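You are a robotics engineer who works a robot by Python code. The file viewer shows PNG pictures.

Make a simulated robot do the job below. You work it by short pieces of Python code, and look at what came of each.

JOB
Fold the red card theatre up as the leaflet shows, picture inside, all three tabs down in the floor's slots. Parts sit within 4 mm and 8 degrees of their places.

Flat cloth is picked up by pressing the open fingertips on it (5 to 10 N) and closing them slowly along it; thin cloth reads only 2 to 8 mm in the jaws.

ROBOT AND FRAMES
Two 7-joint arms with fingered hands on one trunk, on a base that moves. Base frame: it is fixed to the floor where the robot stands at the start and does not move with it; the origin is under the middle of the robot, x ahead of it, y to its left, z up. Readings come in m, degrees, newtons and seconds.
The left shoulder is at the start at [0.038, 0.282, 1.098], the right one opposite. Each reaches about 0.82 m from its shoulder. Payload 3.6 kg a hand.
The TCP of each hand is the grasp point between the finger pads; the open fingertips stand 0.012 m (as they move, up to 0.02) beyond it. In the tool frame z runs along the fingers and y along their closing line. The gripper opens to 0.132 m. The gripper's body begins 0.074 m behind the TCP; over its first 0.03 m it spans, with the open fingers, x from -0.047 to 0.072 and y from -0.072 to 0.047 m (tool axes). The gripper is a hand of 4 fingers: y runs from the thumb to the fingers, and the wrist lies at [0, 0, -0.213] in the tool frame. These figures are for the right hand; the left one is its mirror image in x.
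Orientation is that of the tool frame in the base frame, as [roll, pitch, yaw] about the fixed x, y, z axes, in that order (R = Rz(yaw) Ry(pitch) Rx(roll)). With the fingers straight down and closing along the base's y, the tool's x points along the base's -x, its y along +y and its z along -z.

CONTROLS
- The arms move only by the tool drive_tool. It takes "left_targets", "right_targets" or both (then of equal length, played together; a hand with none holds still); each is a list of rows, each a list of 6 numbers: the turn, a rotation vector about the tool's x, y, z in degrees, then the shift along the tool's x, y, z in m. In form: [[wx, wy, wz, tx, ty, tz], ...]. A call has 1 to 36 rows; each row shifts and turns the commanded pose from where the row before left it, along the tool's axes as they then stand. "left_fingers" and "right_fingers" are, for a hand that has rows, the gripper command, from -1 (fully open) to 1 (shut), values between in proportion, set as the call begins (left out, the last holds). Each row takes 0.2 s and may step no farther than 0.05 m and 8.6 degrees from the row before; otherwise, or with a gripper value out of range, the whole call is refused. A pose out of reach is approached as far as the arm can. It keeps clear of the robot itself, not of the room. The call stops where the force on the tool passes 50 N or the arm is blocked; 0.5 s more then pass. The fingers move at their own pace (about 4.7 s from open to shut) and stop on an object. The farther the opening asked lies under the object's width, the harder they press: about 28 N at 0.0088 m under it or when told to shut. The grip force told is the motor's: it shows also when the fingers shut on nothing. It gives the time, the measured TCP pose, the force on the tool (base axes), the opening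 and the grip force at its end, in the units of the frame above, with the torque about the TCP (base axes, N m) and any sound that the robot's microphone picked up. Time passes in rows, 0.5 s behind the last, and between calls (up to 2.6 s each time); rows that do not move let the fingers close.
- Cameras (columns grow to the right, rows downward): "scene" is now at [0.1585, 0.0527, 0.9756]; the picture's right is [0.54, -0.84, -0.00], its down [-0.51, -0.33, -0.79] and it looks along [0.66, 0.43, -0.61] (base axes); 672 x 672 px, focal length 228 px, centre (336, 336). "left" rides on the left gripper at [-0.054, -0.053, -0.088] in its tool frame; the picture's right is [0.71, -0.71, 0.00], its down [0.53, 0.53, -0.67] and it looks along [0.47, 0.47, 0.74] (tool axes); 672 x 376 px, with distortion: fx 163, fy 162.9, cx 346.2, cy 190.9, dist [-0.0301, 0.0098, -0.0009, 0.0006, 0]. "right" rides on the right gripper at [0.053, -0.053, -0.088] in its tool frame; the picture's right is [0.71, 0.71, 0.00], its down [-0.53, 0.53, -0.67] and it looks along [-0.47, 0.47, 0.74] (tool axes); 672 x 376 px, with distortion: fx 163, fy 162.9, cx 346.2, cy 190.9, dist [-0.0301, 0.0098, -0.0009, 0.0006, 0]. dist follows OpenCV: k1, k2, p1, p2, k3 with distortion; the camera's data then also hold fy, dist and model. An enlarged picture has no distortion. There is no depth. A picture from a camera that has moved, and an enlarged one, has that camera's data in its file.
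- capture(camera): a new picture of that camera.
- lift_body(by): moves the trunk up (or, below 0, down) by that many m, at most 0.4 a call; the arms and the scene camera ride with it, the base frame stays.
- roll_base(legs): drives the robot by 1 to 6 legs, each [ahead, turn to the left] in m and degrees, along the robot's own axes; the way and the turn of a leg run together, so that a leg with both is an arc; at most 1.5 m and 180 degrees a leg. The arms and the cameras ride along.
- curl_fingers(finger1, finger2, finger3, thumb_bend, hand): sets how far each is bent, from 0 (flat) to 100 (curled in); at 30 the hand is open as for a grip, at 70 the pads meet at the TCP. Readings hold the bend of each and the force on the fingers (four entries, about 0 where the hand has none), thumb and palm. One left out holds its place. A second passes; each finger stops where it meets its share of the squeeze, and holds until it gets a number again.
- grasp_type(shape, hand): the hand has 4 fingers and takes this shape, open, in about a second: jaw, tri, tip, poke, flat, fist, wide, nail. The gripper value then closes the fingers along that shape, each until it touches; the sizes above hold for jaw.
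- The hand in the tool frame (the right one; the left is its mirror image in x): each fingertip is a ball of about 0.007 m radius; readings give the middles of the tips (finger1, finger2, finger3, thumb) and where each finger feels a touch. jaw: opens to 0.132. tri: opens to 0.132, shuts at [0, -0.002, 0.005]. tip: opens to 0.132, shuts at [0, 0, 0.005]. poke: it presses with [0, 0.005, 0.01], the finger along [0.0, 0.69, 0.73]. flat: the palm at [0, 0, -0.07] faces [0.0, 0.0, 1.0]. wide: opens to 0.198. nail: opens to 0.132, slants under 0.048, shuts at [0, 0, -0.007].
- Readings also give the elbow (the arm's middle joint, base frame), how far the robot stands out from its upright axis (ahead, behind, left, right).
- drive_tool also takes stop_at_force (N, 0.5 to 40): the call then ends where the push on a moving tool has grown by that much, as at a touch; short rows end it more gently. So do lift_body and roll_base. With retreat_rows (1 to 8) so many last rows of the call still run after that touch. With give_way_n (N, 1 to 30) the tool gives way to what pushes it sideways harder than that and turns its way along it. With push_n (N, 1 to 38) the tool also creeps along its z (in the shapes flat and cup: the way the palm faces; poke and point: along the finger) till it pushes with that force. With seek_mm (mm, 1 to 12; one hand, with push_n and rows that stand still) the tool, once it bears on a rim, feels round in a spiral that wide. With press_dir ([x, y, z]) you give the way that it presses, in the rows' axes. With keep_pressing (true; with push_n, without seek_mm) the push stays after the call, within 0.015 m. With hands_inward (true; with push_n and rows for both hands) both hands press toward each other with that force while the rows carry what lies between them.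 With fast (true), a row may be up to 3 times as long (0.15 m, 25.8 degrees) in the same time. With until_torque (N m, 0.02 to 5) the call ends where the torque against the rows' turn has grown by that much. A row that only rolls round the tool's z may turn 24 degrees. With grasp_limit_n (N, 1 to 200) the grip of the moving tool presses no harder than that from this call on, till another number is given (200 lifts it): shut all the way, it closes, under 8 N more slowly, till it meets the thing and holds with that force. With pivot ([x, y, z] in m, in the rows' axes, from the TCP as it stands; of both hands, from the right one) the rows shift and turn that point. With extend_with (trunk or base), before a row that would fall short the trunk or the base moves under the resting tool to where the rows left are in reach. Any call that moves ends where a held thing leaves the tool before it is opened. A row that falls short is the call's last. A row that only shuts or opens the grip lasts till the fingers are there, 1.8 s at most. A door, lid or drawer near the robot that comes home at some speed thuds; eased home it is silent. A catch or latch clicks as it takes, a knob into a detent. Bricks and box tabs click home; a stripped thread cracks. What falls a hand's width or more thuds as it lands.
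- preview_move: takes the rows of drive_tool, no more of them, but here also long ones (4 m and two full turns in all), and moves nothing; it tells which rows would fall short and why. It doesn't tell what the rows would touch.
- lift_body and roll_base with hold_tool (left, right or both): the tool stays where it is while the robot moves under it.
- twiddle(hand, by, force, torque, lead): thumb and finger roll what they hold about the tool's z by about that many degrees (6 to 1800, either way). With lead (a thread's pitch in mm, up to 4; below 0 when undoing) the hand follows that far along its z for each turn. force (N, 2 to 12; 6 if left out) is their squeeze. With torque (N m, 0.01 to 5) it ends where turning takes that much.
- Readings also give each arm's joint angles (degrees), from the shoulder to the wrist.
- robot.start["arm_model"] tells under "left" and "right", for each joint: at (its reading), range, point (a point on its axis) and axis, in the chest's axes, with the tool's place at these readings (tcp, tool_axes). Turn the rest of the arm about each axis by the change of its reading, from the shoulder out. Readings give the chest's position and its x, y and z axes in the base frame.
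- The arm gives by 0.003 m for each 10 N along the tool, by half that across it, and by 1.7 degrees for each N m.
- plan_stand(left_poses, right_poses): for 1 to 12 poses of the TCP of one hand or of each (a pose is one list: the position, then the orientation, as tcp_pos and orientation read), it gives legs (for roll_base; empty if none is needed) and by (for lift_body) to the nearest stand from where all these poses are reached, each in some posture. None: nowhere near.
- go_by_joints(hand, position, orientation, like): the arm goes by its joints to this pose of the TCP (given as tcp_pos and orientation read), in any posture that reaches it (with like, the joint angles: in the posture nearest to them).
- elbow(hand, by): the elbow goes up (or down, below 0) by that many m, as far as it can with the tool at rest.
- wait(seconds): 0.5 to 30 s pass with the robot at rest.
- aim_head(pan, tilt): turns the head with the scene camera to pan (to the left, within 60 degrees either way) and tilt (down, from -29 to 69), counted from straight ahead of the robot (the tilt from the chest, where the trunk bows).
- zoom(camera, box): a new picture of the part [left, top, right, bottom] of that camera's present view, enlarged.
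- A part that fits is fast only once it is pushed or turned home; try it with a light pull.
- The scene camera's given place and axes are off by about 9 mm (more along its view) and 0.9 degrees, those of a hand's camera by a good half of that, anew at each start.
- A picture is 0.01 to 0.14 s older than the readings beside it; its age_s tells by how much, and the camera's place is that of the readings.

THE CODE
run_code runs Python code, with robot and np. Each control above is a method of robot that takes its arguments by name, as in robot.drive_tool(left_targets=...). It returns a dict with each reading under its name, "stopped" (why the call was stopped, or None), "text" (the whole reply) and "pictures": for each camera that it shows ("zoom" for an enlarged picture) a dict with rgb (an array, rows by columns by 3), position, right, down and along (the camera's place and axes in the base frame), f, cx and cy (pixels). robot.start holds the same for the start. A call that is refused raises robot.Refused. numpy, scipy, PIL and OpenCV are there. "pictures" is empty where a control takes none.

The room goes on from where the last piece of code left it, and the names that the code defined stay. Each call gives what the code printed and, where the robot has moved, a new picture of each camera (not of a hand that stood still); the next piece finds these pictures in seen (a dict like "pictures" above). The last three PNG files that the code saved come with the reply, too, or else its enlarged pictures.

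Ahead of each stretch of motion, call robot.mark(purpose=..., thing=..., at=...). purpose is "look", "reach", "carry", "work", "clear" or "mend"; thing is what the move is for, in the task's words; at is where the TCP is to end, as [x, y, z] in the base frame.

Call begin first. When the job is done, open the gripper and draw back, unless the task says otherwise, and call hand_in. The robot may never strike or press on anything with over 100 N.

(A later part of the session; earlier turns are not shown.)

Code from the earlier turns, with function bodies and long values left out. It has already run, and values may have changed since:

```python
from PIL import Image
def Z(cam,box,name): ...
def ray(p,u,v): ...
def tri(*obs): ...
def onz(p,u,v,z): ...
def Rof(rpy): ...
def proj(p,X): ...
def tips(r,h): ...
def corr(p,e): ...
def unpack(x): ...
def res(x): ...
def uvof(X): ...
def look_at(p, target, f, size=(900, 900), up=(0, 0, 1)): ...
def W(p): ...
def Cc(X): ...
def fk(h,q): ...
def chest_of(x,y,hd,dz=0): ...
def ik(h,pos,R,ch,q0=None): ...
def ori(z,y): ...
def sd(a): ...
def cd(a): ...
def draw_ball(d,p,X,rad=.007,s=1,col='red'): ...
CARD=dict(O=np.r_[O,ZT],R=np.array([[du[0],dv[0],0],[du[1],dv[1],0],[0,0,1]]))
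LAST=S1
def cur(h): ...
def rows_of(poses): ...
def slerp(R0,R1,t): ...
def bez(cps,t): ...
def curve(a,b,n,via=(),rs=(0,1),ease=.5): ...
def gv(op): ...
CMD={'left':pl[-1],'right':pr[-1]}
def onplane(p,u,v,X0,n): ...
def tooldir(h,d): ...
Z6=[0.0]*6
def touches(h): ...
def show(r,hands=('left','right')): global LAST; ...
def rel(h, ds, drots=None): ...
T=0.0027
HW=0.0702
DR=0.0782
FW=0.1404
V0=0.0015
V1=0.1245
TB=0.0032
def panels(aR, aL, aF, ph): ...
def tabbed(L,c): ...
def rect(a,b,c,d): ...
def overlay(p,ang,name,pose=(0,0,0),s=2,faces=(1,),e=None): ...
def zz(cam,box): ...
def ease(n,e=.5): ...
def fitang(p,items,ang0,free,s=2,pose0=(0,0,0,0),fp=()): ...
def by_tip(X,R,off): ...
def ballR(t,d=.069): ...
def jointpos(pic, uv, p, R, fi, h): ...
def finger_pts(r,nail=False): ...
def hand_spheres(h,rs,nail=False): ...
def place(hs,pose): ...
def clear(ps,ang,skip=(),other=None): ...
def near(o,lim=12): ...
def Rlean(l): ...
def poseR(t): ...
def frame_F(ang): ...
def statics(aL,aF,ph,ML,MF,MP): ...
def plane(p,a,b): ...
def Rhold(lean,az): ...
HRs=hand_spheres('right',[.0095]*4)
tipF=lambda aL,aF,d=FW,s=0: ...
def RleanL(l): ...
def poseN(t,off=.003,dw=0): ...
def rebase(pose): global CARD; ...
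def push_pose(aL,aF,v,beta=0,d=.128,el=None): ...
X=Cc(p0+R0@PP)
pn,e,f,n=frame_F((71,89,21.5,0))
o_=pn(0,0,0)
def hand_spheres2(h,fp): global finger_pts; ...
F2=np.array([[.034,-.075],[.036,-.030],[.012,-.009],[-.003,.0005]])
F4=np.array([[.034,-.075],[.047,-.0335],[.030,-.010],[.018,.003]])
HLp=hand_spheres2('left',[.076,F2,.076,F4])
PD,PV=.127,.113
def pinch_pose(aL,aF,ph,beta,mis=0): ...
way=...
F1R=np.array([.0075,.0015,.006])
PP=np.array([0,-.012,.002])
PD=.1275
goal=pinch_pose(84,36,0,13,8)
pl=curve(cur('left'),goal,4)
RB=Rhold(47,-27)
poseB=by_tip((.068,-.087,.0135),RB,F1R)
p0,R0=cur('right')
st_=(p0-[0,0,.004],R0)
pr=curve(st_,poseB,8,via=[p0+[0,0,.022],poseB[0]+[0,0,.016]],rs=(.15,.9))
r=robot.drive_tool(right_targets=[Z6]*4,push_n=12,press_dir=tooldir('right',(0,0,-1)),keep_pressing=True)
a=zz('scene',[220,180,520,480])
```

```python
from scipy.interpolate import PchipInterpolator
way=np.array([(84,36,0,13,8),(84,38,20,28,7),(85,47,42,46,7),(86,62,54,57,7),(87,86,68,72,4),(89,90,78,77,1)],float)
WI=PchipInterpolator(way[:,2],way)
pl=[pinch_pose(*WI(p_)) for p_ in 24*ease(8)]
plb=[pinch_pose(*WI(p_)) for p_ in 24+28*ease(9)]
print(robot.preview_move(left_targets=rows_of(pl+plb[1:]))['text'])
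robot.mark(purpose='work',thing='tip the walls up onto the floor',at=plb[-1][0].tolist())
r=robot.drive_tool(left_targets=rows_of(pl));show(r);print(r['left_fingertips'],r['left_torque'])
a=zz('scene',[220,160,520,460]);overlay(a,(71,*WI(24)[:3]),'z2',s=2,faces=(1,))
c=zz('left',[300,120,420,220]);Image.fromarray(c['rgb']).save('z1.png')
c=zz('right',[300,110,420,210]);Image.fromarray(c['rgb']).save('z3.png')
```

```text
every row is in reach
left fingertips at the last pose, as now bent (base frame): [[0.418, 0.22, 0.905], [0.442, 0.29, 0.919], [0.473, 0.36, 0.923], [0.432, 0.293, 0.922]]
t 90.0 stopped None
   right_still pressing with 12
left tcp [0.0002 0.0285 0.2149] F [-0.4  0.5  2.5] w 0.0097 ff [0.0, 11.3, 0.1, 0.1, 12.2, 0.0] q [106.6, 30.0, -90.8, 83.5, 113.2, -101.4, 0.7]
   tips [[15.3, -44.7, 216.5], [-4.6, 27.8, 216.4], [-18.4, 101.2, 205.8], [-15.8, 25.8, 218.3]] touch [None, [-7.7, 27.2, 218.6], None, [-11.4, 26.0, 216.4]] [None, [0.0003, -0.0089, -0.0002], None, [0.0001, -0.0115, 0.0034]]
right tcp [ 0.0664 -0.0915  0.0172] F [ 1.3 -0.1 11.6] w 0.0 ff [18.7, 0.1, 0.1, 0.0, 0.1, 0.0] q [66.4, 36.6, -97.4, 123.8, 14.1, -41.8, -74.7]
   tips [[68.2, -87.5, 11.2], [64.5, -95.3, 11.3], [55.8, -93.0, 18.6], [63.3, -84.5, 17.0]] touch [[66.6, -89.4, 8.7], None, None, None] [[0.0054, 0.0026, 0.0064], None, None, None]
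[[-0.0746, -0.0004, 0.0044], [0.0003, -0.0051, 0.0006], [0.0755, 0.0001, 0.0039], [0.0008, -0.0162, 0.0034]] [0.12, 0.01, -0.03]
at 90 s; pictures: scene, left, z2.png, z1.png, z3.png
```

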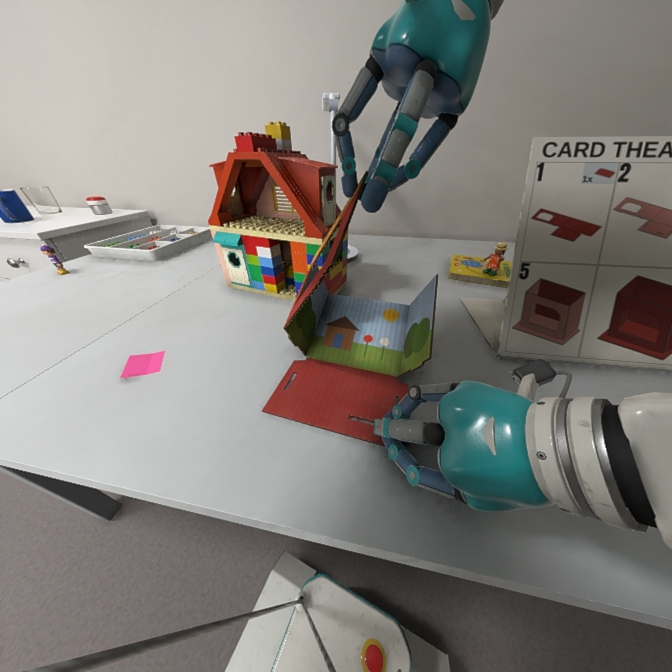

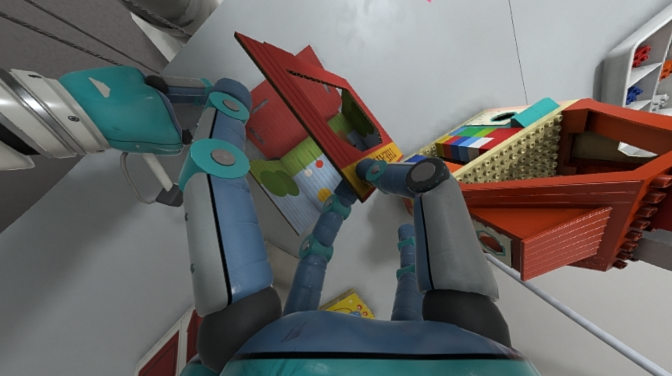

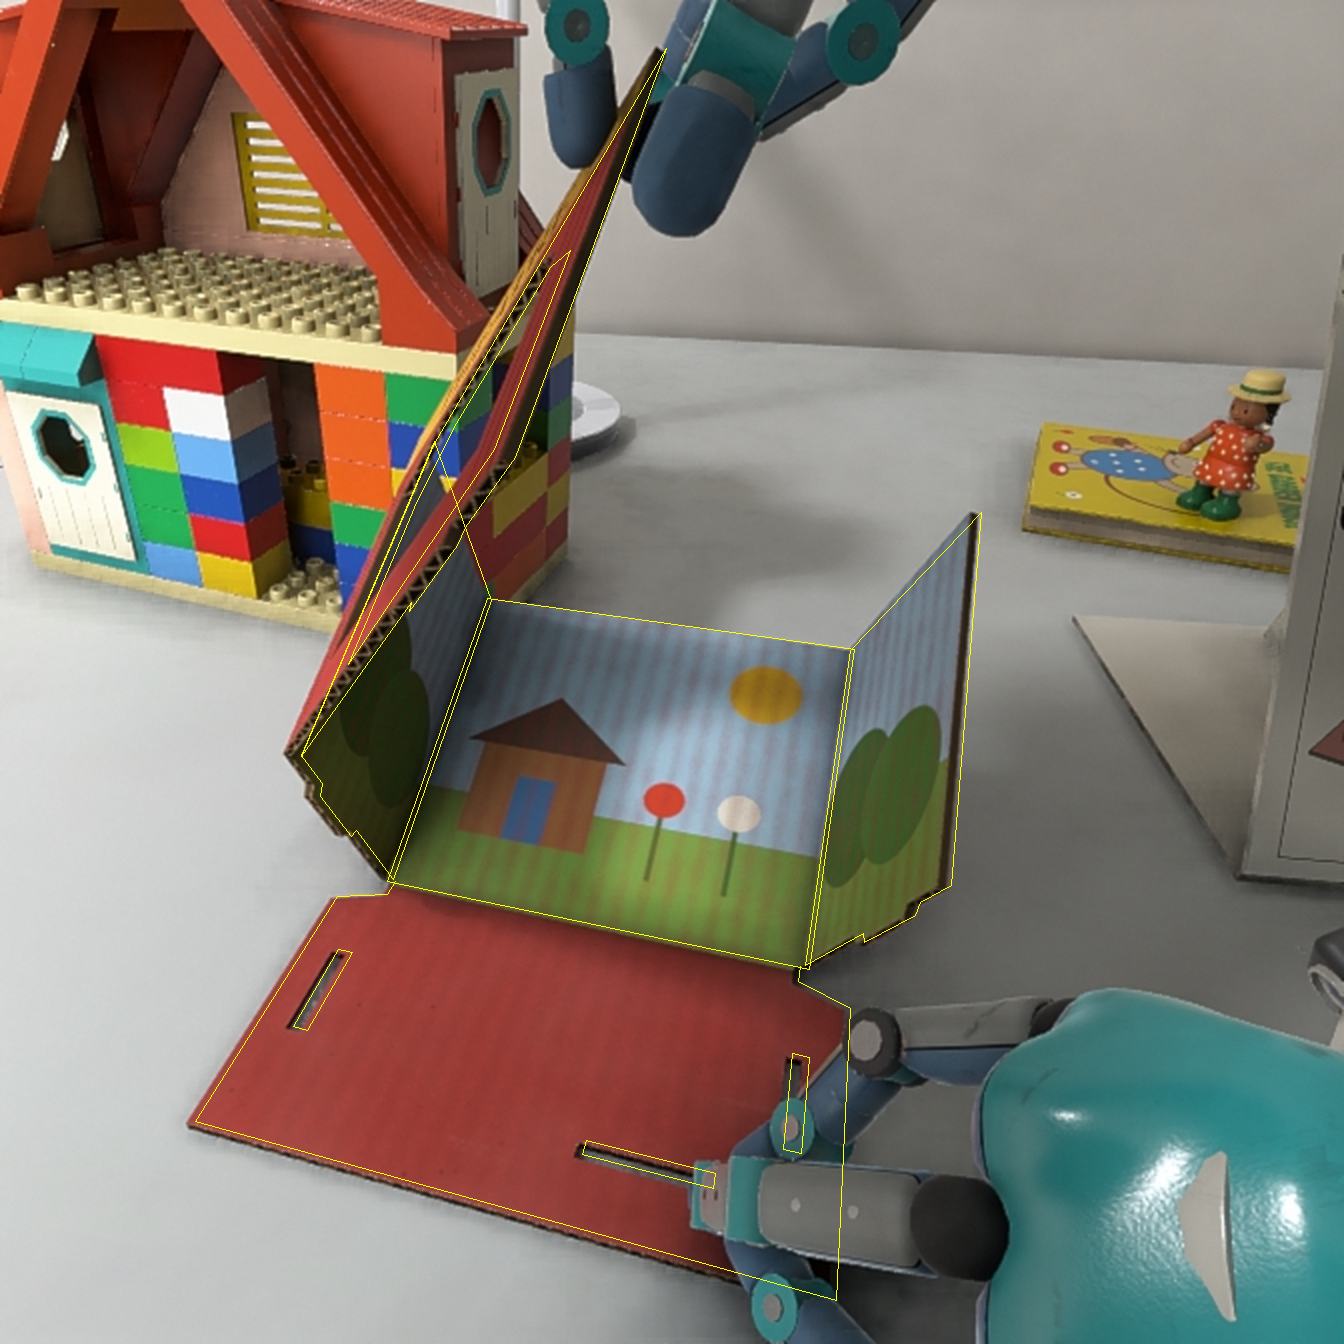

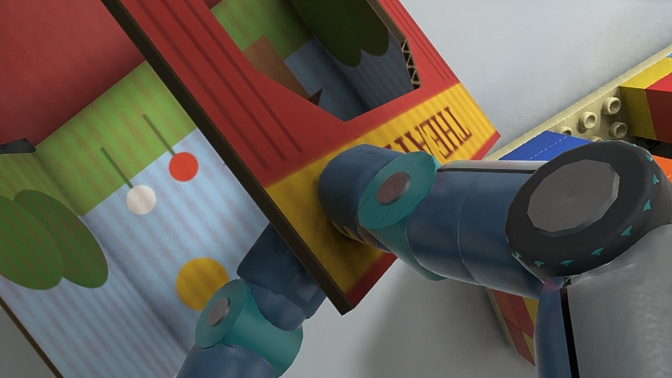

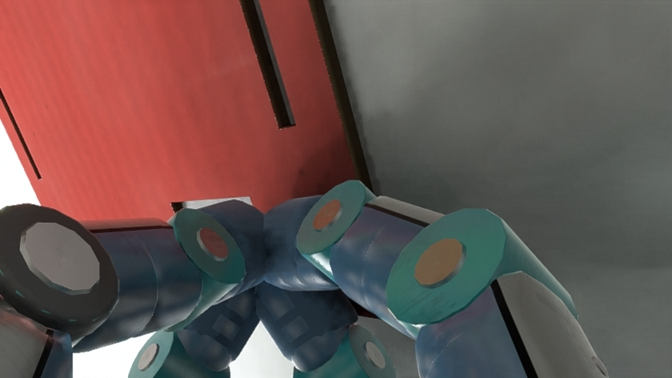

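```python
HRc=place(HRs,cur('right'))
for p_ in(40,46,52,56,60,64,68):
    w_=WI(p_);print(p_,w_.round(),near(clear(HRc,(71,*w_[:3]),[('G',''),('table','')],place(HLp,pinch_pose(*w_))),40))
r=robot.drive_tool(left_targets=rows_of(plb));show(r);print(r['left_fingertips'],r['left_torque'])
a=zz('scene',[220,160,540,480]);overlay(a,(71,*WI(52)[:3]),'z2',s=2,faces=(-1,))
c=zz('left',[300,120,420,220]);Image.fromarray(c['rgb']).save('z1.png')
plc=[pinch_pose(*WI(p_)) for p_ in 52+14*ease(8)]
print(robot.preview_move(left_targets=rows_of(plc))['text'])
```

```text
40 [85. 46. 40. 44.  7.] {'R': (12, 'f4_0_1.0')}
46 [85. 51. 46. 50.  7.] {'R': (10, 'f4_0_1.0')}
52 [86. 59. 52. 55.  7.] {'R': (10, 'f4_0_1.0'), 'F': (32, 'f3_0_0.7')}
56 [86. 65. 56. 59.  7.] {'R': (10, 'f4_0_1.0'), 'F': (12, 'f3_0_0.9')}
60 [86. 73. 60. 64.  6.] {'R': (9, 'f4_0_1.0'), 'F': (-2, 'f3_0_1.0'), 'other': (22, 'palm', 'f1_2_1.0')}
64 [87. 81. 64. 68.  5.] {'R': (8, 'f4_0_1.0'), 'F': (3, 'f3_1_0.8'), 'other': (18, 'palm', 'f1_2_1.0')}
68 [87. 86. 68. 72.  4.] {'R': (7, 'f4_0_1.0'), 'F': (4, 'f3_2_0.2'), 'other': (21, 'palm', 'f1_2_1.0')}
t 92.3 stopped None
   right_still pressing with 12
left tcp [ 0.0357 -0.0442  0.1808] F [0.5 0.5 3. ] w 0.0097 ff [0.0, 11.3, 0.0, 0.0, 12.3, 0.1] q [108.5, 22.2, -94.7, 89.0, 119.5, -95.8, 38.2]
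   tips [[78.7, -104.1, 168.6], [31.9, -47.1, 182.6], [-11.6, 14.5, 185.8], [22.9, -53.7, 185.3]] touch [None, [29.8, -49.5, 185.4], None, [25.4, -52.3, 183.7]] [None, [0.0, -0.0092, -0.0005], None, [0.0002, -0.013, 0.0035]]
right tcp [ 0.0663 -0.0918  0.0173] F [ 0.4  0.5 11.1] w 0.0 ff [18.2, 0.1, 0.1, 0.0, 0.1, 0.0] q [66.4, 36.6, -97.4, 123.8, 14.1, -41.9, -74.7]
   tips [[68.1, -87.8, 11.3], [64.4, -95.6, 11.3], [55.6, -93.2, 18.7], [62.8, -85.5, 17.2]] touch [[67.3, -89.1, 9.3], None, None, None] [[0.006, 0.002, 0.0056], None, None, None]
[[-0.0746, -0.0004, 0.0044], [0.0003, -0.0051, 0.0006], [0.0755, 0.0001, 0.0039], [0.0008, -0.0162, 0.0034]] [0.11, 0.07, 0.03]
every row is in reach
left fingertips at the last pose, as now bent (base frame): [[0.476, 0.207, 0.859], [0.46, 0.277, 0.881], [0.448, 0.352, 0.892], [0.448, 0.275, 0.882]]
at 92 s; pictures: scene, left, z2.png, z1.png
```

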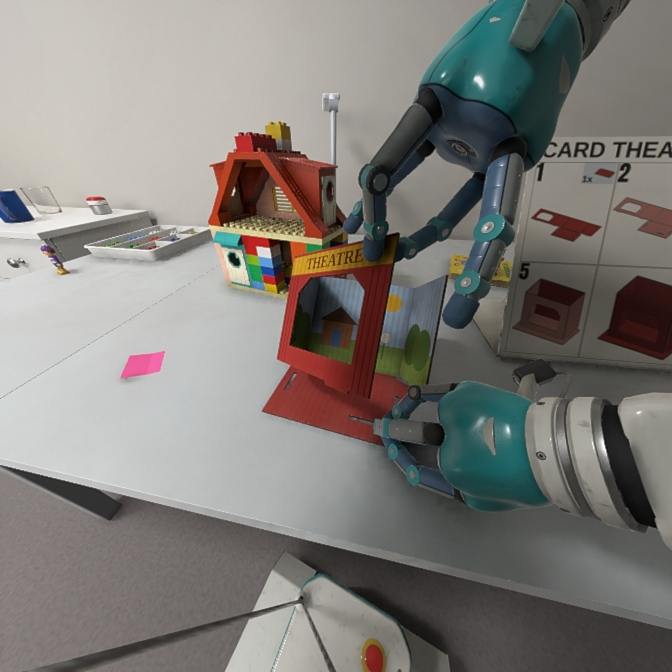

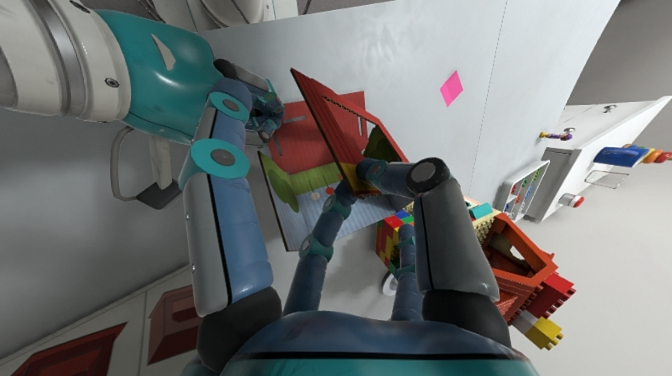

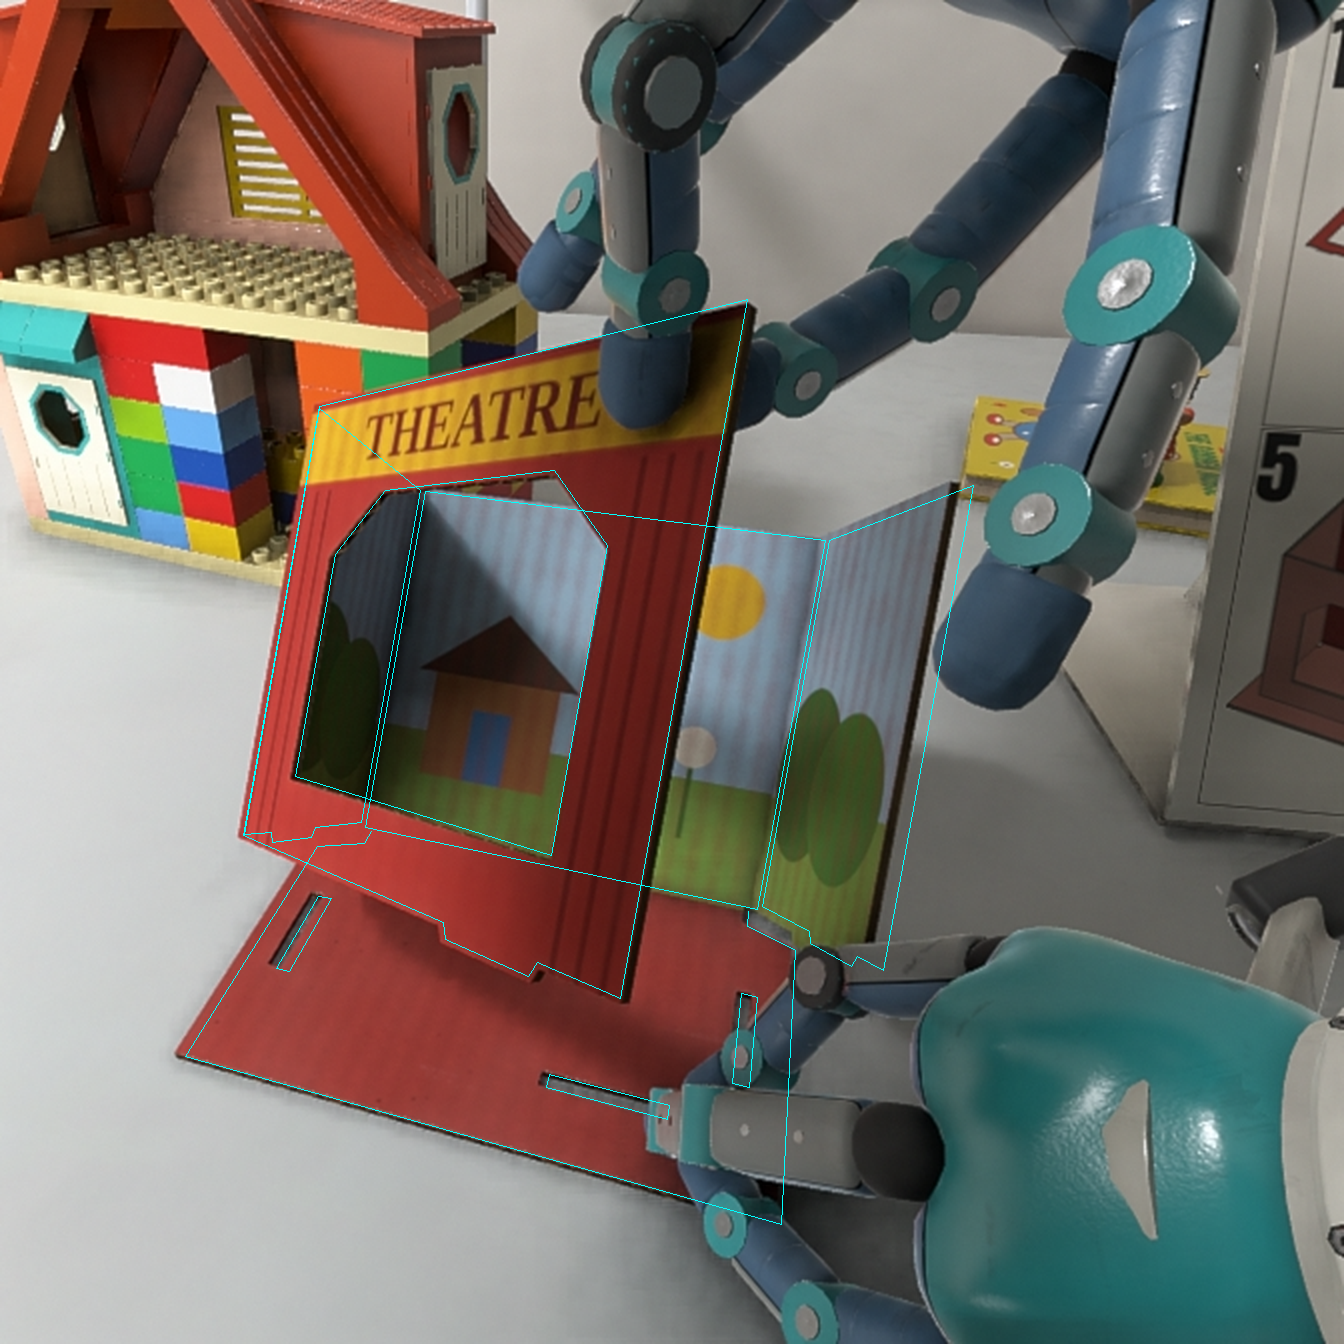

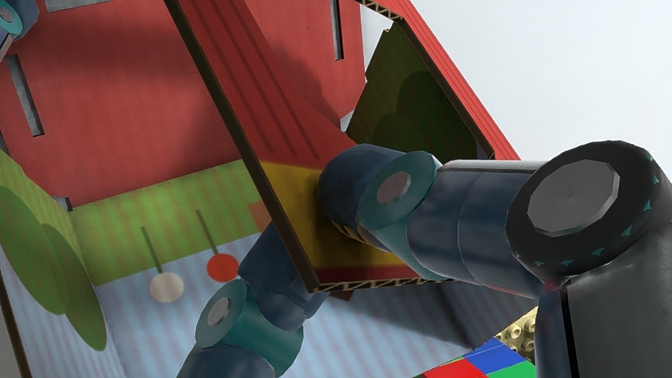

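```python
fin=[(90,90,80,77,2),(90,90,90,78,2)]
Lf=[place(HLp,pinch_pose(*w_)) for w_ in fin]
chn=(np.array(LAST['chest position']),np.array(LAST['chest axes']).T)
for lean in(60,68,74):
  for az in(0,12,22):
    for v_,w__ in((-.05,.028),):
        ps=(W((.083,v_,w__)),Rhold(lean,az));o=clear(place(HRs,ps),(90,90,90,90),[],Lf[1]);o2=clear(place(HRs,ps),(90,90,90,80),[],Lf[0])
        q,e_,pp=ik('right',*ps,chn,LAST['right_joint angles'])
        print(lean,az,{k:o[k] for k in('table','leaflet','other','R')},o2['other'],q.round(),round(e_,1),Cc(pp[3]).round(2))
```

```text
60 0 {'table': (10, 'f1_0_1.0'), 'leaflet': (52, 'cam'), 'other': (-5, 'palm', 'f1_2_1.0'), 'R': (-3, 'f3_2_1.0')} (-1, 'palm', 'f1_2_1.0') [  74.   41. -105.  102.   -4.   12.  -68.] 0.0 [ 0.49 -0.13  0.3 ]
60 12 {'table': (10, 'f1_0_1.0'), 'leaflet': (53, 'cam'), 'other': (-1, 'f3_0_0.1', 'f1_2_1.0'), 'R': (-4, 'f4_2_1.0')} (4, 'palm', 'f1_2_1.0') [  75.   38. -103.   93.  -15.   28.  -62.] 0.0 [ 0.47 -0.12  0.3 ]
60 22 {'table': (10, 'f1_0_1.0'), 'leaflet': (24, 'wrist'), 'other': (5, 'f3_0_0.3', 'f1_2_1.0'), 'R': (-5, 'f4_2_1.0')} (4, 'palm', 'f1_2_1.0') [  75.   34. -101.   85.  -19.   41.  -63.] 0.0 [ 0.45 -0.11  0.3 ]
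68 0 {'table': (4, 'f1_0_1.0'), 'leaflet': (49, 'cam'), 'other': (6, 'f3_0_0.1', 'f1_2_1.0'), 'R': (-3, 'f4_2_1.0')} (12, 'palm', 'f1_2_1.0') [ 65.  42. -97.  99.  -3.  18. -75.] 0.0 [ 0.5  -0.15  0.26]
68 12 {'table': (4, 'f1_0_1.0'), 'leaflet': (48, 'cam'), 'other': (8, 'f3_0_0.3', 'f1_2_1.0'), 'R': (-4, 'f4_2_1.0')} (15, 'palm', 'f1_2_1.0') [ 68.  38. -98.  89. -10.  34. -71.] 0.0 [ 0.48 -0.13  0.27]
68 22 {'table': (4, 'f1_0_1.0'), 'leaflet': (21, 'wrist'), 'other': (11, 'f3_0_0.4', 'f1_2_1.0'), 'R': (-5, 'f4_2_1.0')} (16, 'palm', 'f1_2_1.0') [ 70.  33. -98.  80. -14.  48. -70.] 0.0 [ 0.46 -0.12  0.27]
74 0 {'table': (0, 'f1_0_1.0'), 'leaflet': (47, 'cam'), 'other': (13, 'f3_0_0.3', 'f1_2_1.0'), 'R': (-2, 'f3_2_1.0')} (21, 'palm', 'f1_2_1.0') [ 59.  41. -92.  96.  -1.  24. -81.] 0.0 [ 0.51 -0.17  0.24]
74 12 {'table': (0, 'f1_0_1.0'), 'leaflet': (45, 'cam'), 'other': (13, 'f3_0_0.4', 'f1_2_1.0'), 'R': (-3, 'f4_2_1.0')} (24, 'f3_0_0.3', 'f1_2_1.0') [ 64.  37. -95.  85.  -7.  40. -76.] 0.0 [ 0.48 -0.14  0.25]
74 22 {'table': (0, 'f1_0_1.0'), 'leaflet': (20, 'wrist'), 'other': (16, 'f3_0_0.6', 'f1_2_1.0'), 'R': (-4, 'f4_2_1.0')} (23, 'f3_0_0.3', 'f1_2_1.0') [ 66.  32. -95.  76. -10.  53. -74.] 0.0 [ 0.45 -0.13  0.25]
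at 92 s; pictures: none, as the robot has not moved
```

```python
p0,R0=cur('right');goalR=(W((.18,-.11,.04)),RB)
robot.mark(purpose='clear',thing='floor of the card theatre',at=goalR[0].tolist())
pr=curve((p0-[0,0,.004],R0),goalR,7,via=[p0+[0,0,.02]+CARD['R']@[.004,0,0],W((.10,-.10,.035))])
r=robot.drive_tool(right_targets=rows_of(pr));show(r)
a=zz('scene',[240,220,480,460]);overlay(a,(73,*WI(52)[:3]),'z2',s=2,faces=(1,))
```

```text
t 94.9 stopped None
left tcp [ 0.037  -0.0445  0.18  ] F [-0.1  0.6  2.1] w 0.0097 ff [0.0, 11.4, 0.1, 0.1, 12.3, 0.0] q [108.4, 22.1, -94.7, 89.0, 119.4, -95.7, 38.1]
   tips [[79.9, -104.5, 167.8], [33.1, -47.3, 181.8], [-10.3, 14.3, 185.0], [24.1, -54.0, 184.5]] touch [None, [30.8, -50.0, 184.2], None, [26.1, -52.6, 182.6]] [None, [-0.0001, -0.0093, 0.0], None, [0.0004, -0.0132, 0.004]]
right tcp [ 0.179  -0.1093  0.0399] F [-0.1  0.1 -0.2] w 0.0 ff [0.0, 0.0, 0.0, 0.0, 0.0, 0.0] q [66.4, 60.5, -101.4, 135.8, 11.8, -30.8, -77.9]
   tips [[182.8, -104.8, 32.2], [175.6, -113.9, 32.6], [168.3, -110.7, 41.3], [175.5, -103.0, 39.8]] touch [None, None, None, None] None
at 95 s; pictures: scene, right, z2.png
```

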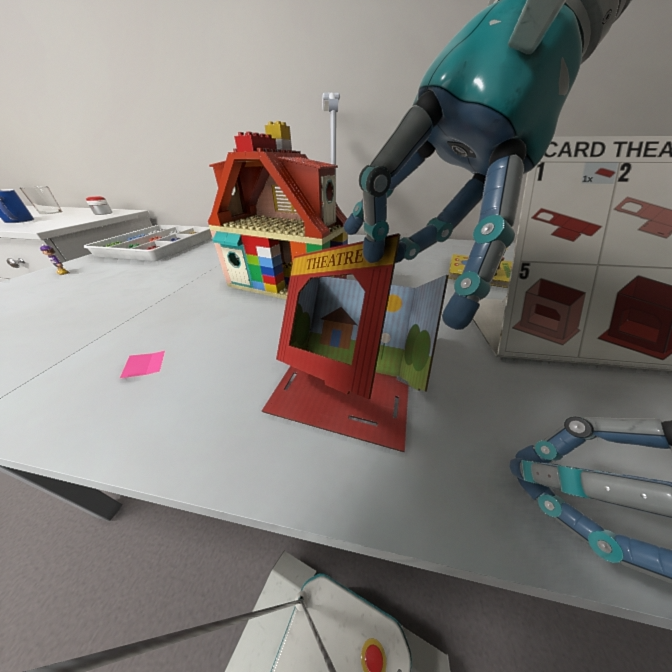

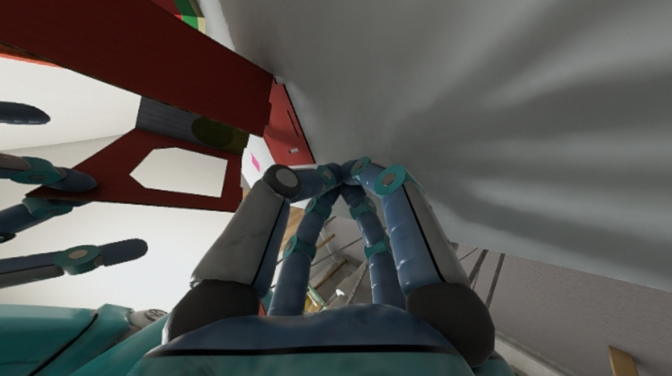

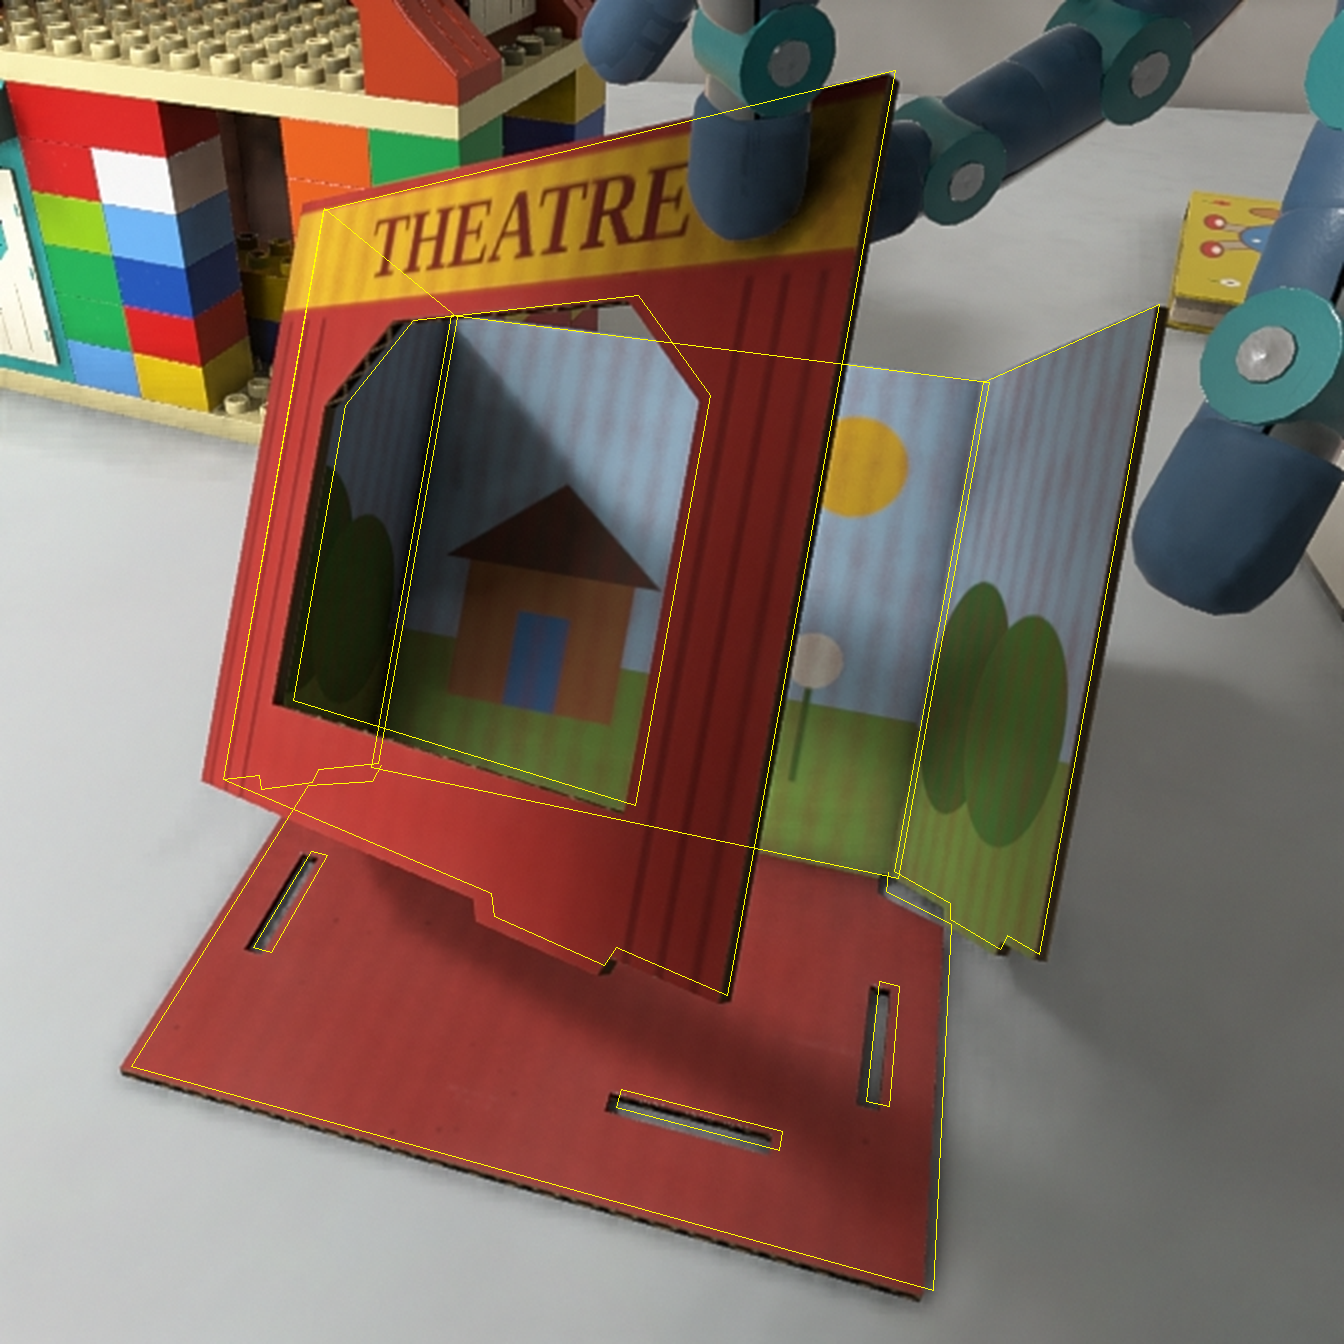

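```python
x,f_=fitang(a,[('G',(-.0832,-.1028,1),(121,1068)),('G',(.0832,-.1028,1),(920,1292)),('G',(.068,-.0346,1),(870,986)),('G',(.0726,-.0665,1),(879,1109)),('G',(-.0726,-.0665,1),(246,949)),('G',(.0183,-.0828,1),(606,1110))],(73,*WI(52)[:3]),[],fp=(0,1,2));print(x,f_)
w0=WI(52);way=np.array([w0,(86,73,60,62,6),(87,86,67,68,4.5),(87,90,70,70,4)]);WJ=PchipInterpolator(way[:,2],way)
plc=[pinch_pose(*WJ(p_)) for p_ in 52+18*ease(10)]
for p_,ps in list(zip(52+18*ease(10),plc))[::2]: print(near(clear(place(HLp,ps),(73,*WJ(p_)[:3]),[('F','f2_2'),('F','f4_2')],place(HRs,cur('right'))),25))
robot.mark(purpose='work',thing='close the front and tip the walls up',at=plc[-1][0].tolist())
r=robot.drive_tool(left_targets=rows_of(plc));show(r);print(r['left_fingertips'],r['left_torque'])
CMD['left']=plc[-1]
a=zz('scene',[240,230,480,470]);overlay(a,(73,87,90,70),'z2',s=2,faces=(1,),pose=(*x,0))
```

```text
[-0.0018 -0.001  -0.1319] [-0.2 -0.9  1.5  1.8  0.2 -2.3  0.2  0.4 -1.6 -0.2 -0.4 -0.6]
{'F': (10, 'f4_1_1.0')}
{'F': (9, 'f4_1_1.0')}
{'R': (21, 'f2_0_1.0'), 'F': (9, 'f4_1_1.0')}
{'R': (12, 'f2_0_1.0'), 'F': (9, 'f4_1_1.0')}
{'R': (12, 'f2_0_1.0'), 'F': (9, 'f4_1_1.0')}
{'R': (12, 'f2_1_0.2'), 'F': (9, 'f4_1_1.0')}
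t 97.3 stopped None
left tcp [ 0.053  -0.0308  0.1327] F [ 0.6 -0.2  2.2] w 0.0096 ff [0.0, 11.3, 0.1, 0.0, 12.0, 0.0] q [106.7, 18.8, -101.4, 81.3, 123.7, -87.4, 70.0]
   tips [[120.9, -49.2, 107.6], [52.8, -36.3, 134.6], [-18.7, -14.9, 150.7], [49.2, -46.7, 135.4]] touch [None, [51.6, -39.3, 136.4], None, [50.3, -44.4, 133.1]] [None, [0.0005, -0.0093, -0.0004], None, [-0.0004, -0.0131, 0.0044]]
right tcp [ 0.1789 -0.1093  0.04  ] F [-0.2  0.6 -0.4] w 0.0 ff [0.1, 0.0, 0.1, 0.1, 0.0, 0.1] q [66.7, 60.7, -101.4, 136.1, 12.0, -30.9, -77.9]
   tips [[182.7, -104.8, 32.3], [175.5, -113.9, 32.6], [168.2, -110.6, 41.3], [175.4, -103.0, 39.9]] touch [None, None, None, None] None
[[-0.0746, -0.0004, 0.0044], [-0.0005, -0.0058, -0.0001], [0.0755, 0.0001, 0.0039], [0.0008, -0.0162, 0.0034]] [0.01, 0.05, -0.01]
at 97 s; pictures: scene, left, z2.png
```

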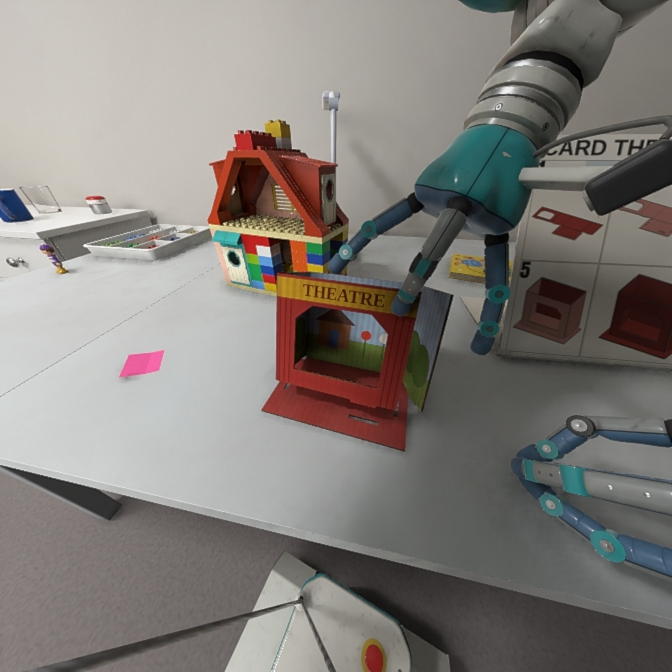

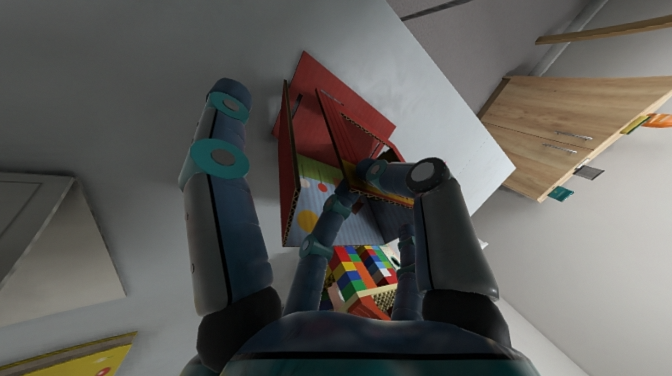

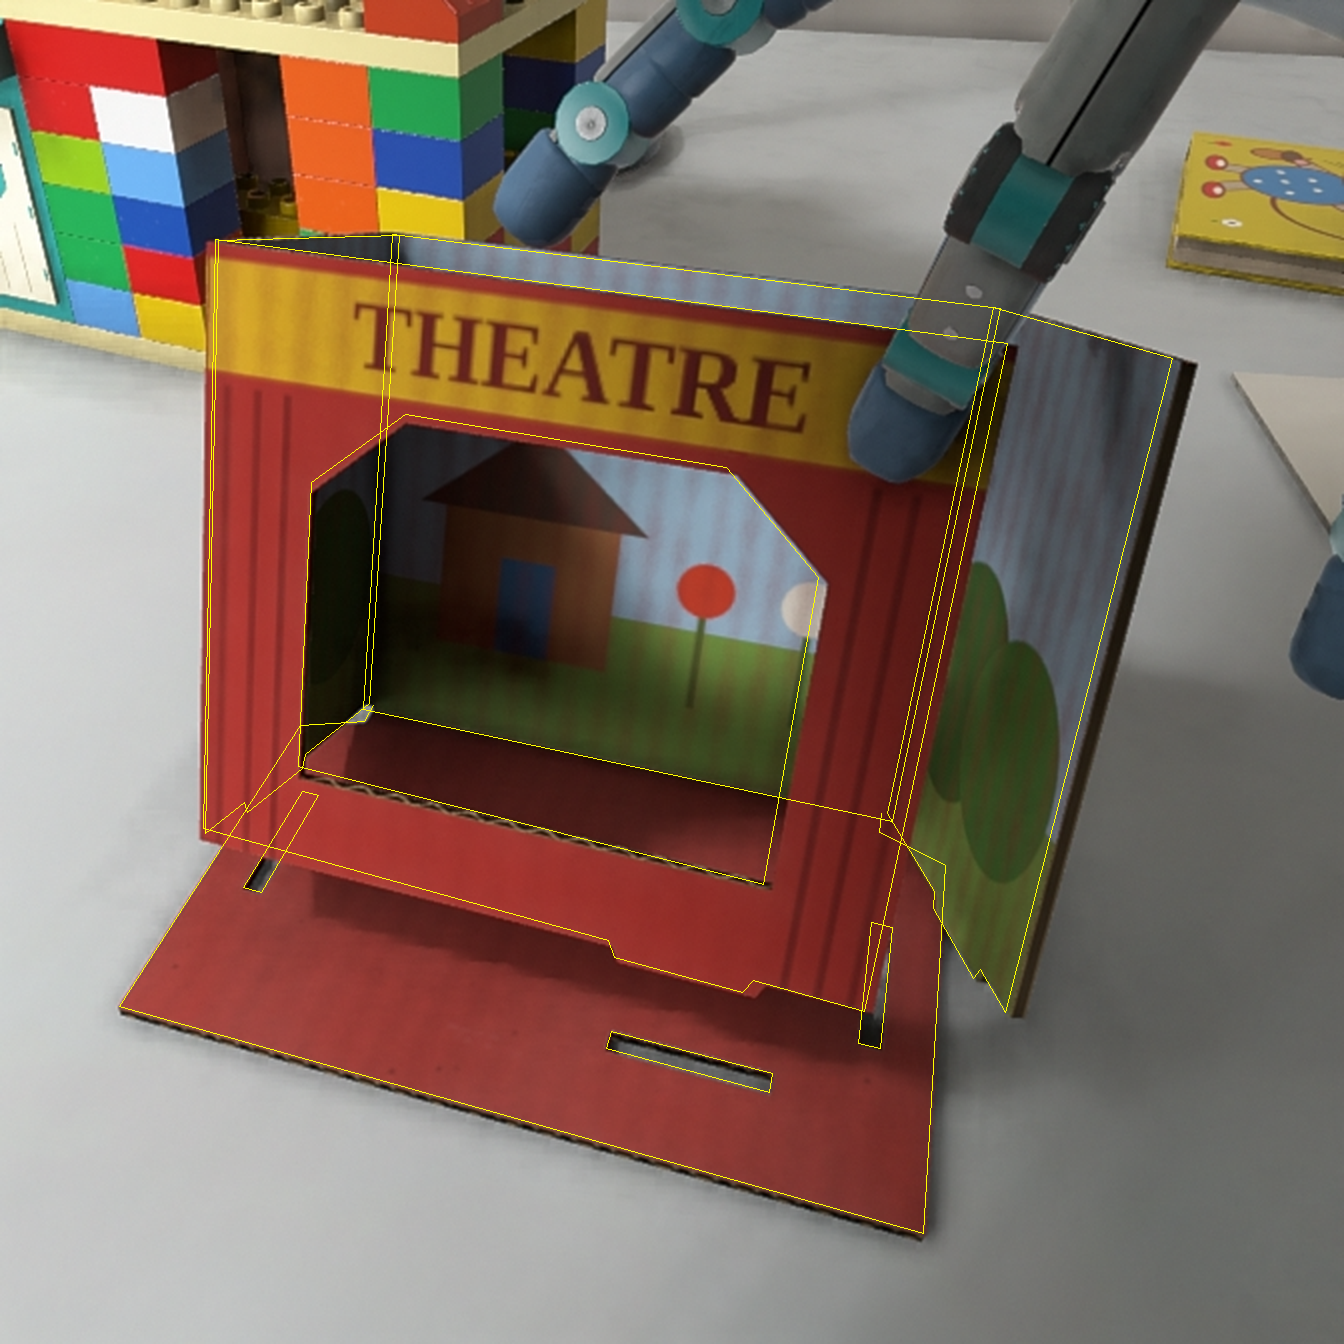

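```python
rebase((*x,0))
it=[('F',(0,V0,-1),(200,838)),('F',(FW,V0,-1),(870,1019)),('F',(FW,V1,-1),(1017,351)),('F',(0,V1,-1),(206,250)),('F',(.1053+.0127,V0-TB,-1),(750,1000)),('F',(.022,.022,-1),(298,779)),('R',(DR,V1,1),(1183,361)),('R',(DR,V0,1),(1012,1016)),('B',(-HW+T/2,V1,1),(398,238))]
st,f_=fitang(a,it,(73,87,90,70),[0,1,2,3]);print(st,f_)
def inpanel(k,ang,X):
    pn=panels(*ang)[k];o=pn(0,0,0);return np.array([(X-o)@(pn(1,0,0)-o),(X-o)@(pn(0,1,0)-o),(X-o)@(pn(0,0,1)-o)/(T/2)])
p0,R0=cur('left');print('pinch in F',inpanel('F',st,Cc(p0+R0@PP)),'cmd',inpanel('F',st,Cc(CMD['left'][0]+CMD['left'][1]@PP)))
for r_ in(.06,.05,.04,.03,.022): print(r_,inpanel('R',st,Cc(p0+R0@[-r_,0,.008])))
c=zz('left',[260,40,440,260]);overlay(c,st,'z1',s=2,faces=(-1,));print(c['rgb'].shape)
c=zz('right',[0,0,380,260]);Image.fromarray(c['rgb']).save('z2.png')
```

```text
[71.9212 87.8857 90.1247 70.6148] [ 2.   1.4  0.  -0.6 -1.9  0.8  4.1 -4.  -2.5  0.4  0.3 -2.6 -0.8  4.6
  0.4  0.9 -2.2 -2.3]
pinch in F [0.126  0.1123 0.001 ] cmd [0.1281 0.1143 0.0001]
0.06 [ 0.0861  0.0859 -0.0117]
0.05 [ 0.0822  0.0894 -0.0032]
0.04 [0.0782 0.0928 0.0053]
0.03 [0.0742 0.0962 0.0138]
0.022 [0.071  0.099  0.0206]
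(378, 672, 3)
at 97 s; pictures: z1.png, z2.png
```

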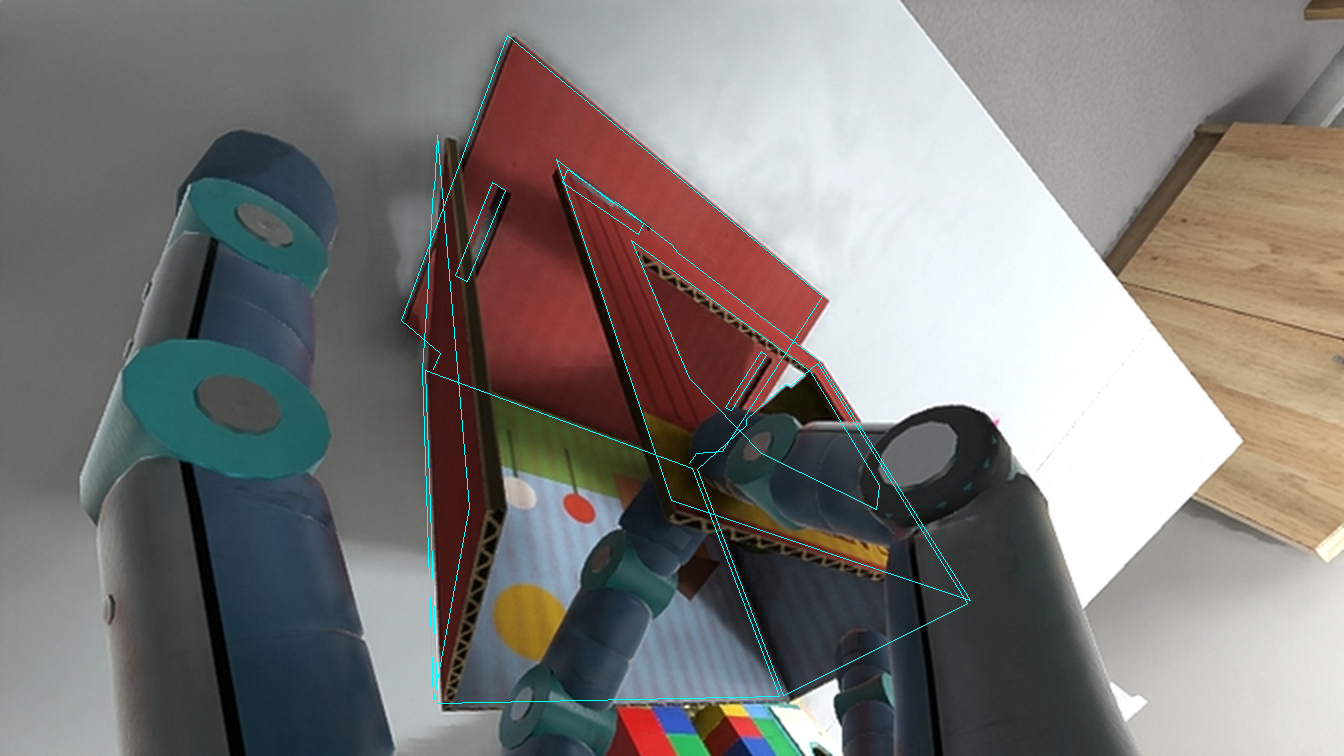

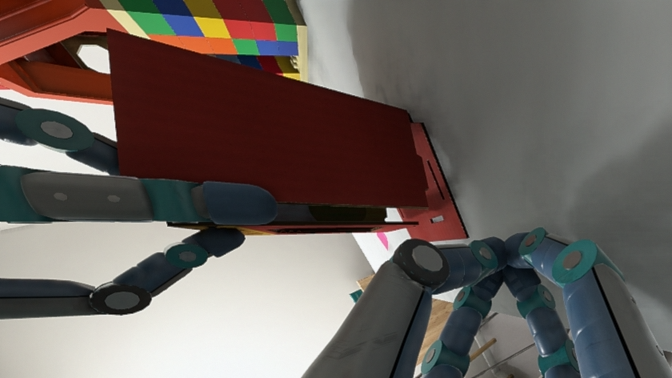

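```python
PD,PV=.1281,.1143
goal=pinch_pose(89,90.2,77,71,-7)
print(near(clear(place(HLp,goal),(72,89,90.2,77),[('F','f2_2'),('F','f4_2')],place(HRs,cur('right'))),25))
for r_ in(.06,.05,.04): print(r_,inpanel('R',(72,89,90.2,77),Cc(goal[0]+goal[1]@[-r_,0,.008])))
pl=[pinch_pose(*((1-s)*np.array([st[1],st[2],st[3],70,4])+s*np.array([89,90.2,77,71,-7]))) for s in ease(5)];pl[0]=CMD['left']
r=robot.drive_tool(left_targets=rows_of(pl));show(r,['left']);print(r['left_fingertips'],r['left_torque'])
CMD['left']=goal
a=zz('scene',[240,230,480,470]);overlay(a,(72,89,90.2,77),'z2',s=2,faces=(-1,))
c=zz('right',[40,40,300,186]);Image.fromarray(c['rgb']).save('z1.png')
```

```text
{'R': (17, 'f2_1_0.4'), 'F': (5, 'f3_2_1.0')}
0.06 [ 0.0731  0.0891 -0.0177]
0.05 [ 0.0712  0.0923 -0.0085]
0.04 [0.0692 0.0956 0.0008]
t 98.9 stopped None
left tcp [ 0.0552 -0.0419  0.1283] F [-0.2 -0.3  1.8] w 0.0097 ff [0.0, 11.3, 0.1, 0.2, 11.9, 0.0] q [108.8, 19.5, -103.4, 86.7, 123.4, -82.3, 87.4]
   tips [[123.8, -41.3, 98.6], [56.4, -47.5, 129.5], [-16.9, -44.8, 150.8], [55.2, -58.4, 129.1]] touch [None, [56.0, -50.6, 130.8], None, [55.8, -54.7, 128.3]] [None, [0.0004, -0.0091, -0.0004], None, [-0.0002, -0.0125, 0.003]]
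[[-0.0746, -0.0004, 0.0044], [-0.0005, -0.0058, -0.0001], [0.0755, 0.0001, 0.0039], [0.0008, -0.0162, 0.0034]] [0.04, 0.08, 0.0]
at 99 s; pictures: scene, left, z2.png, z1.png
```

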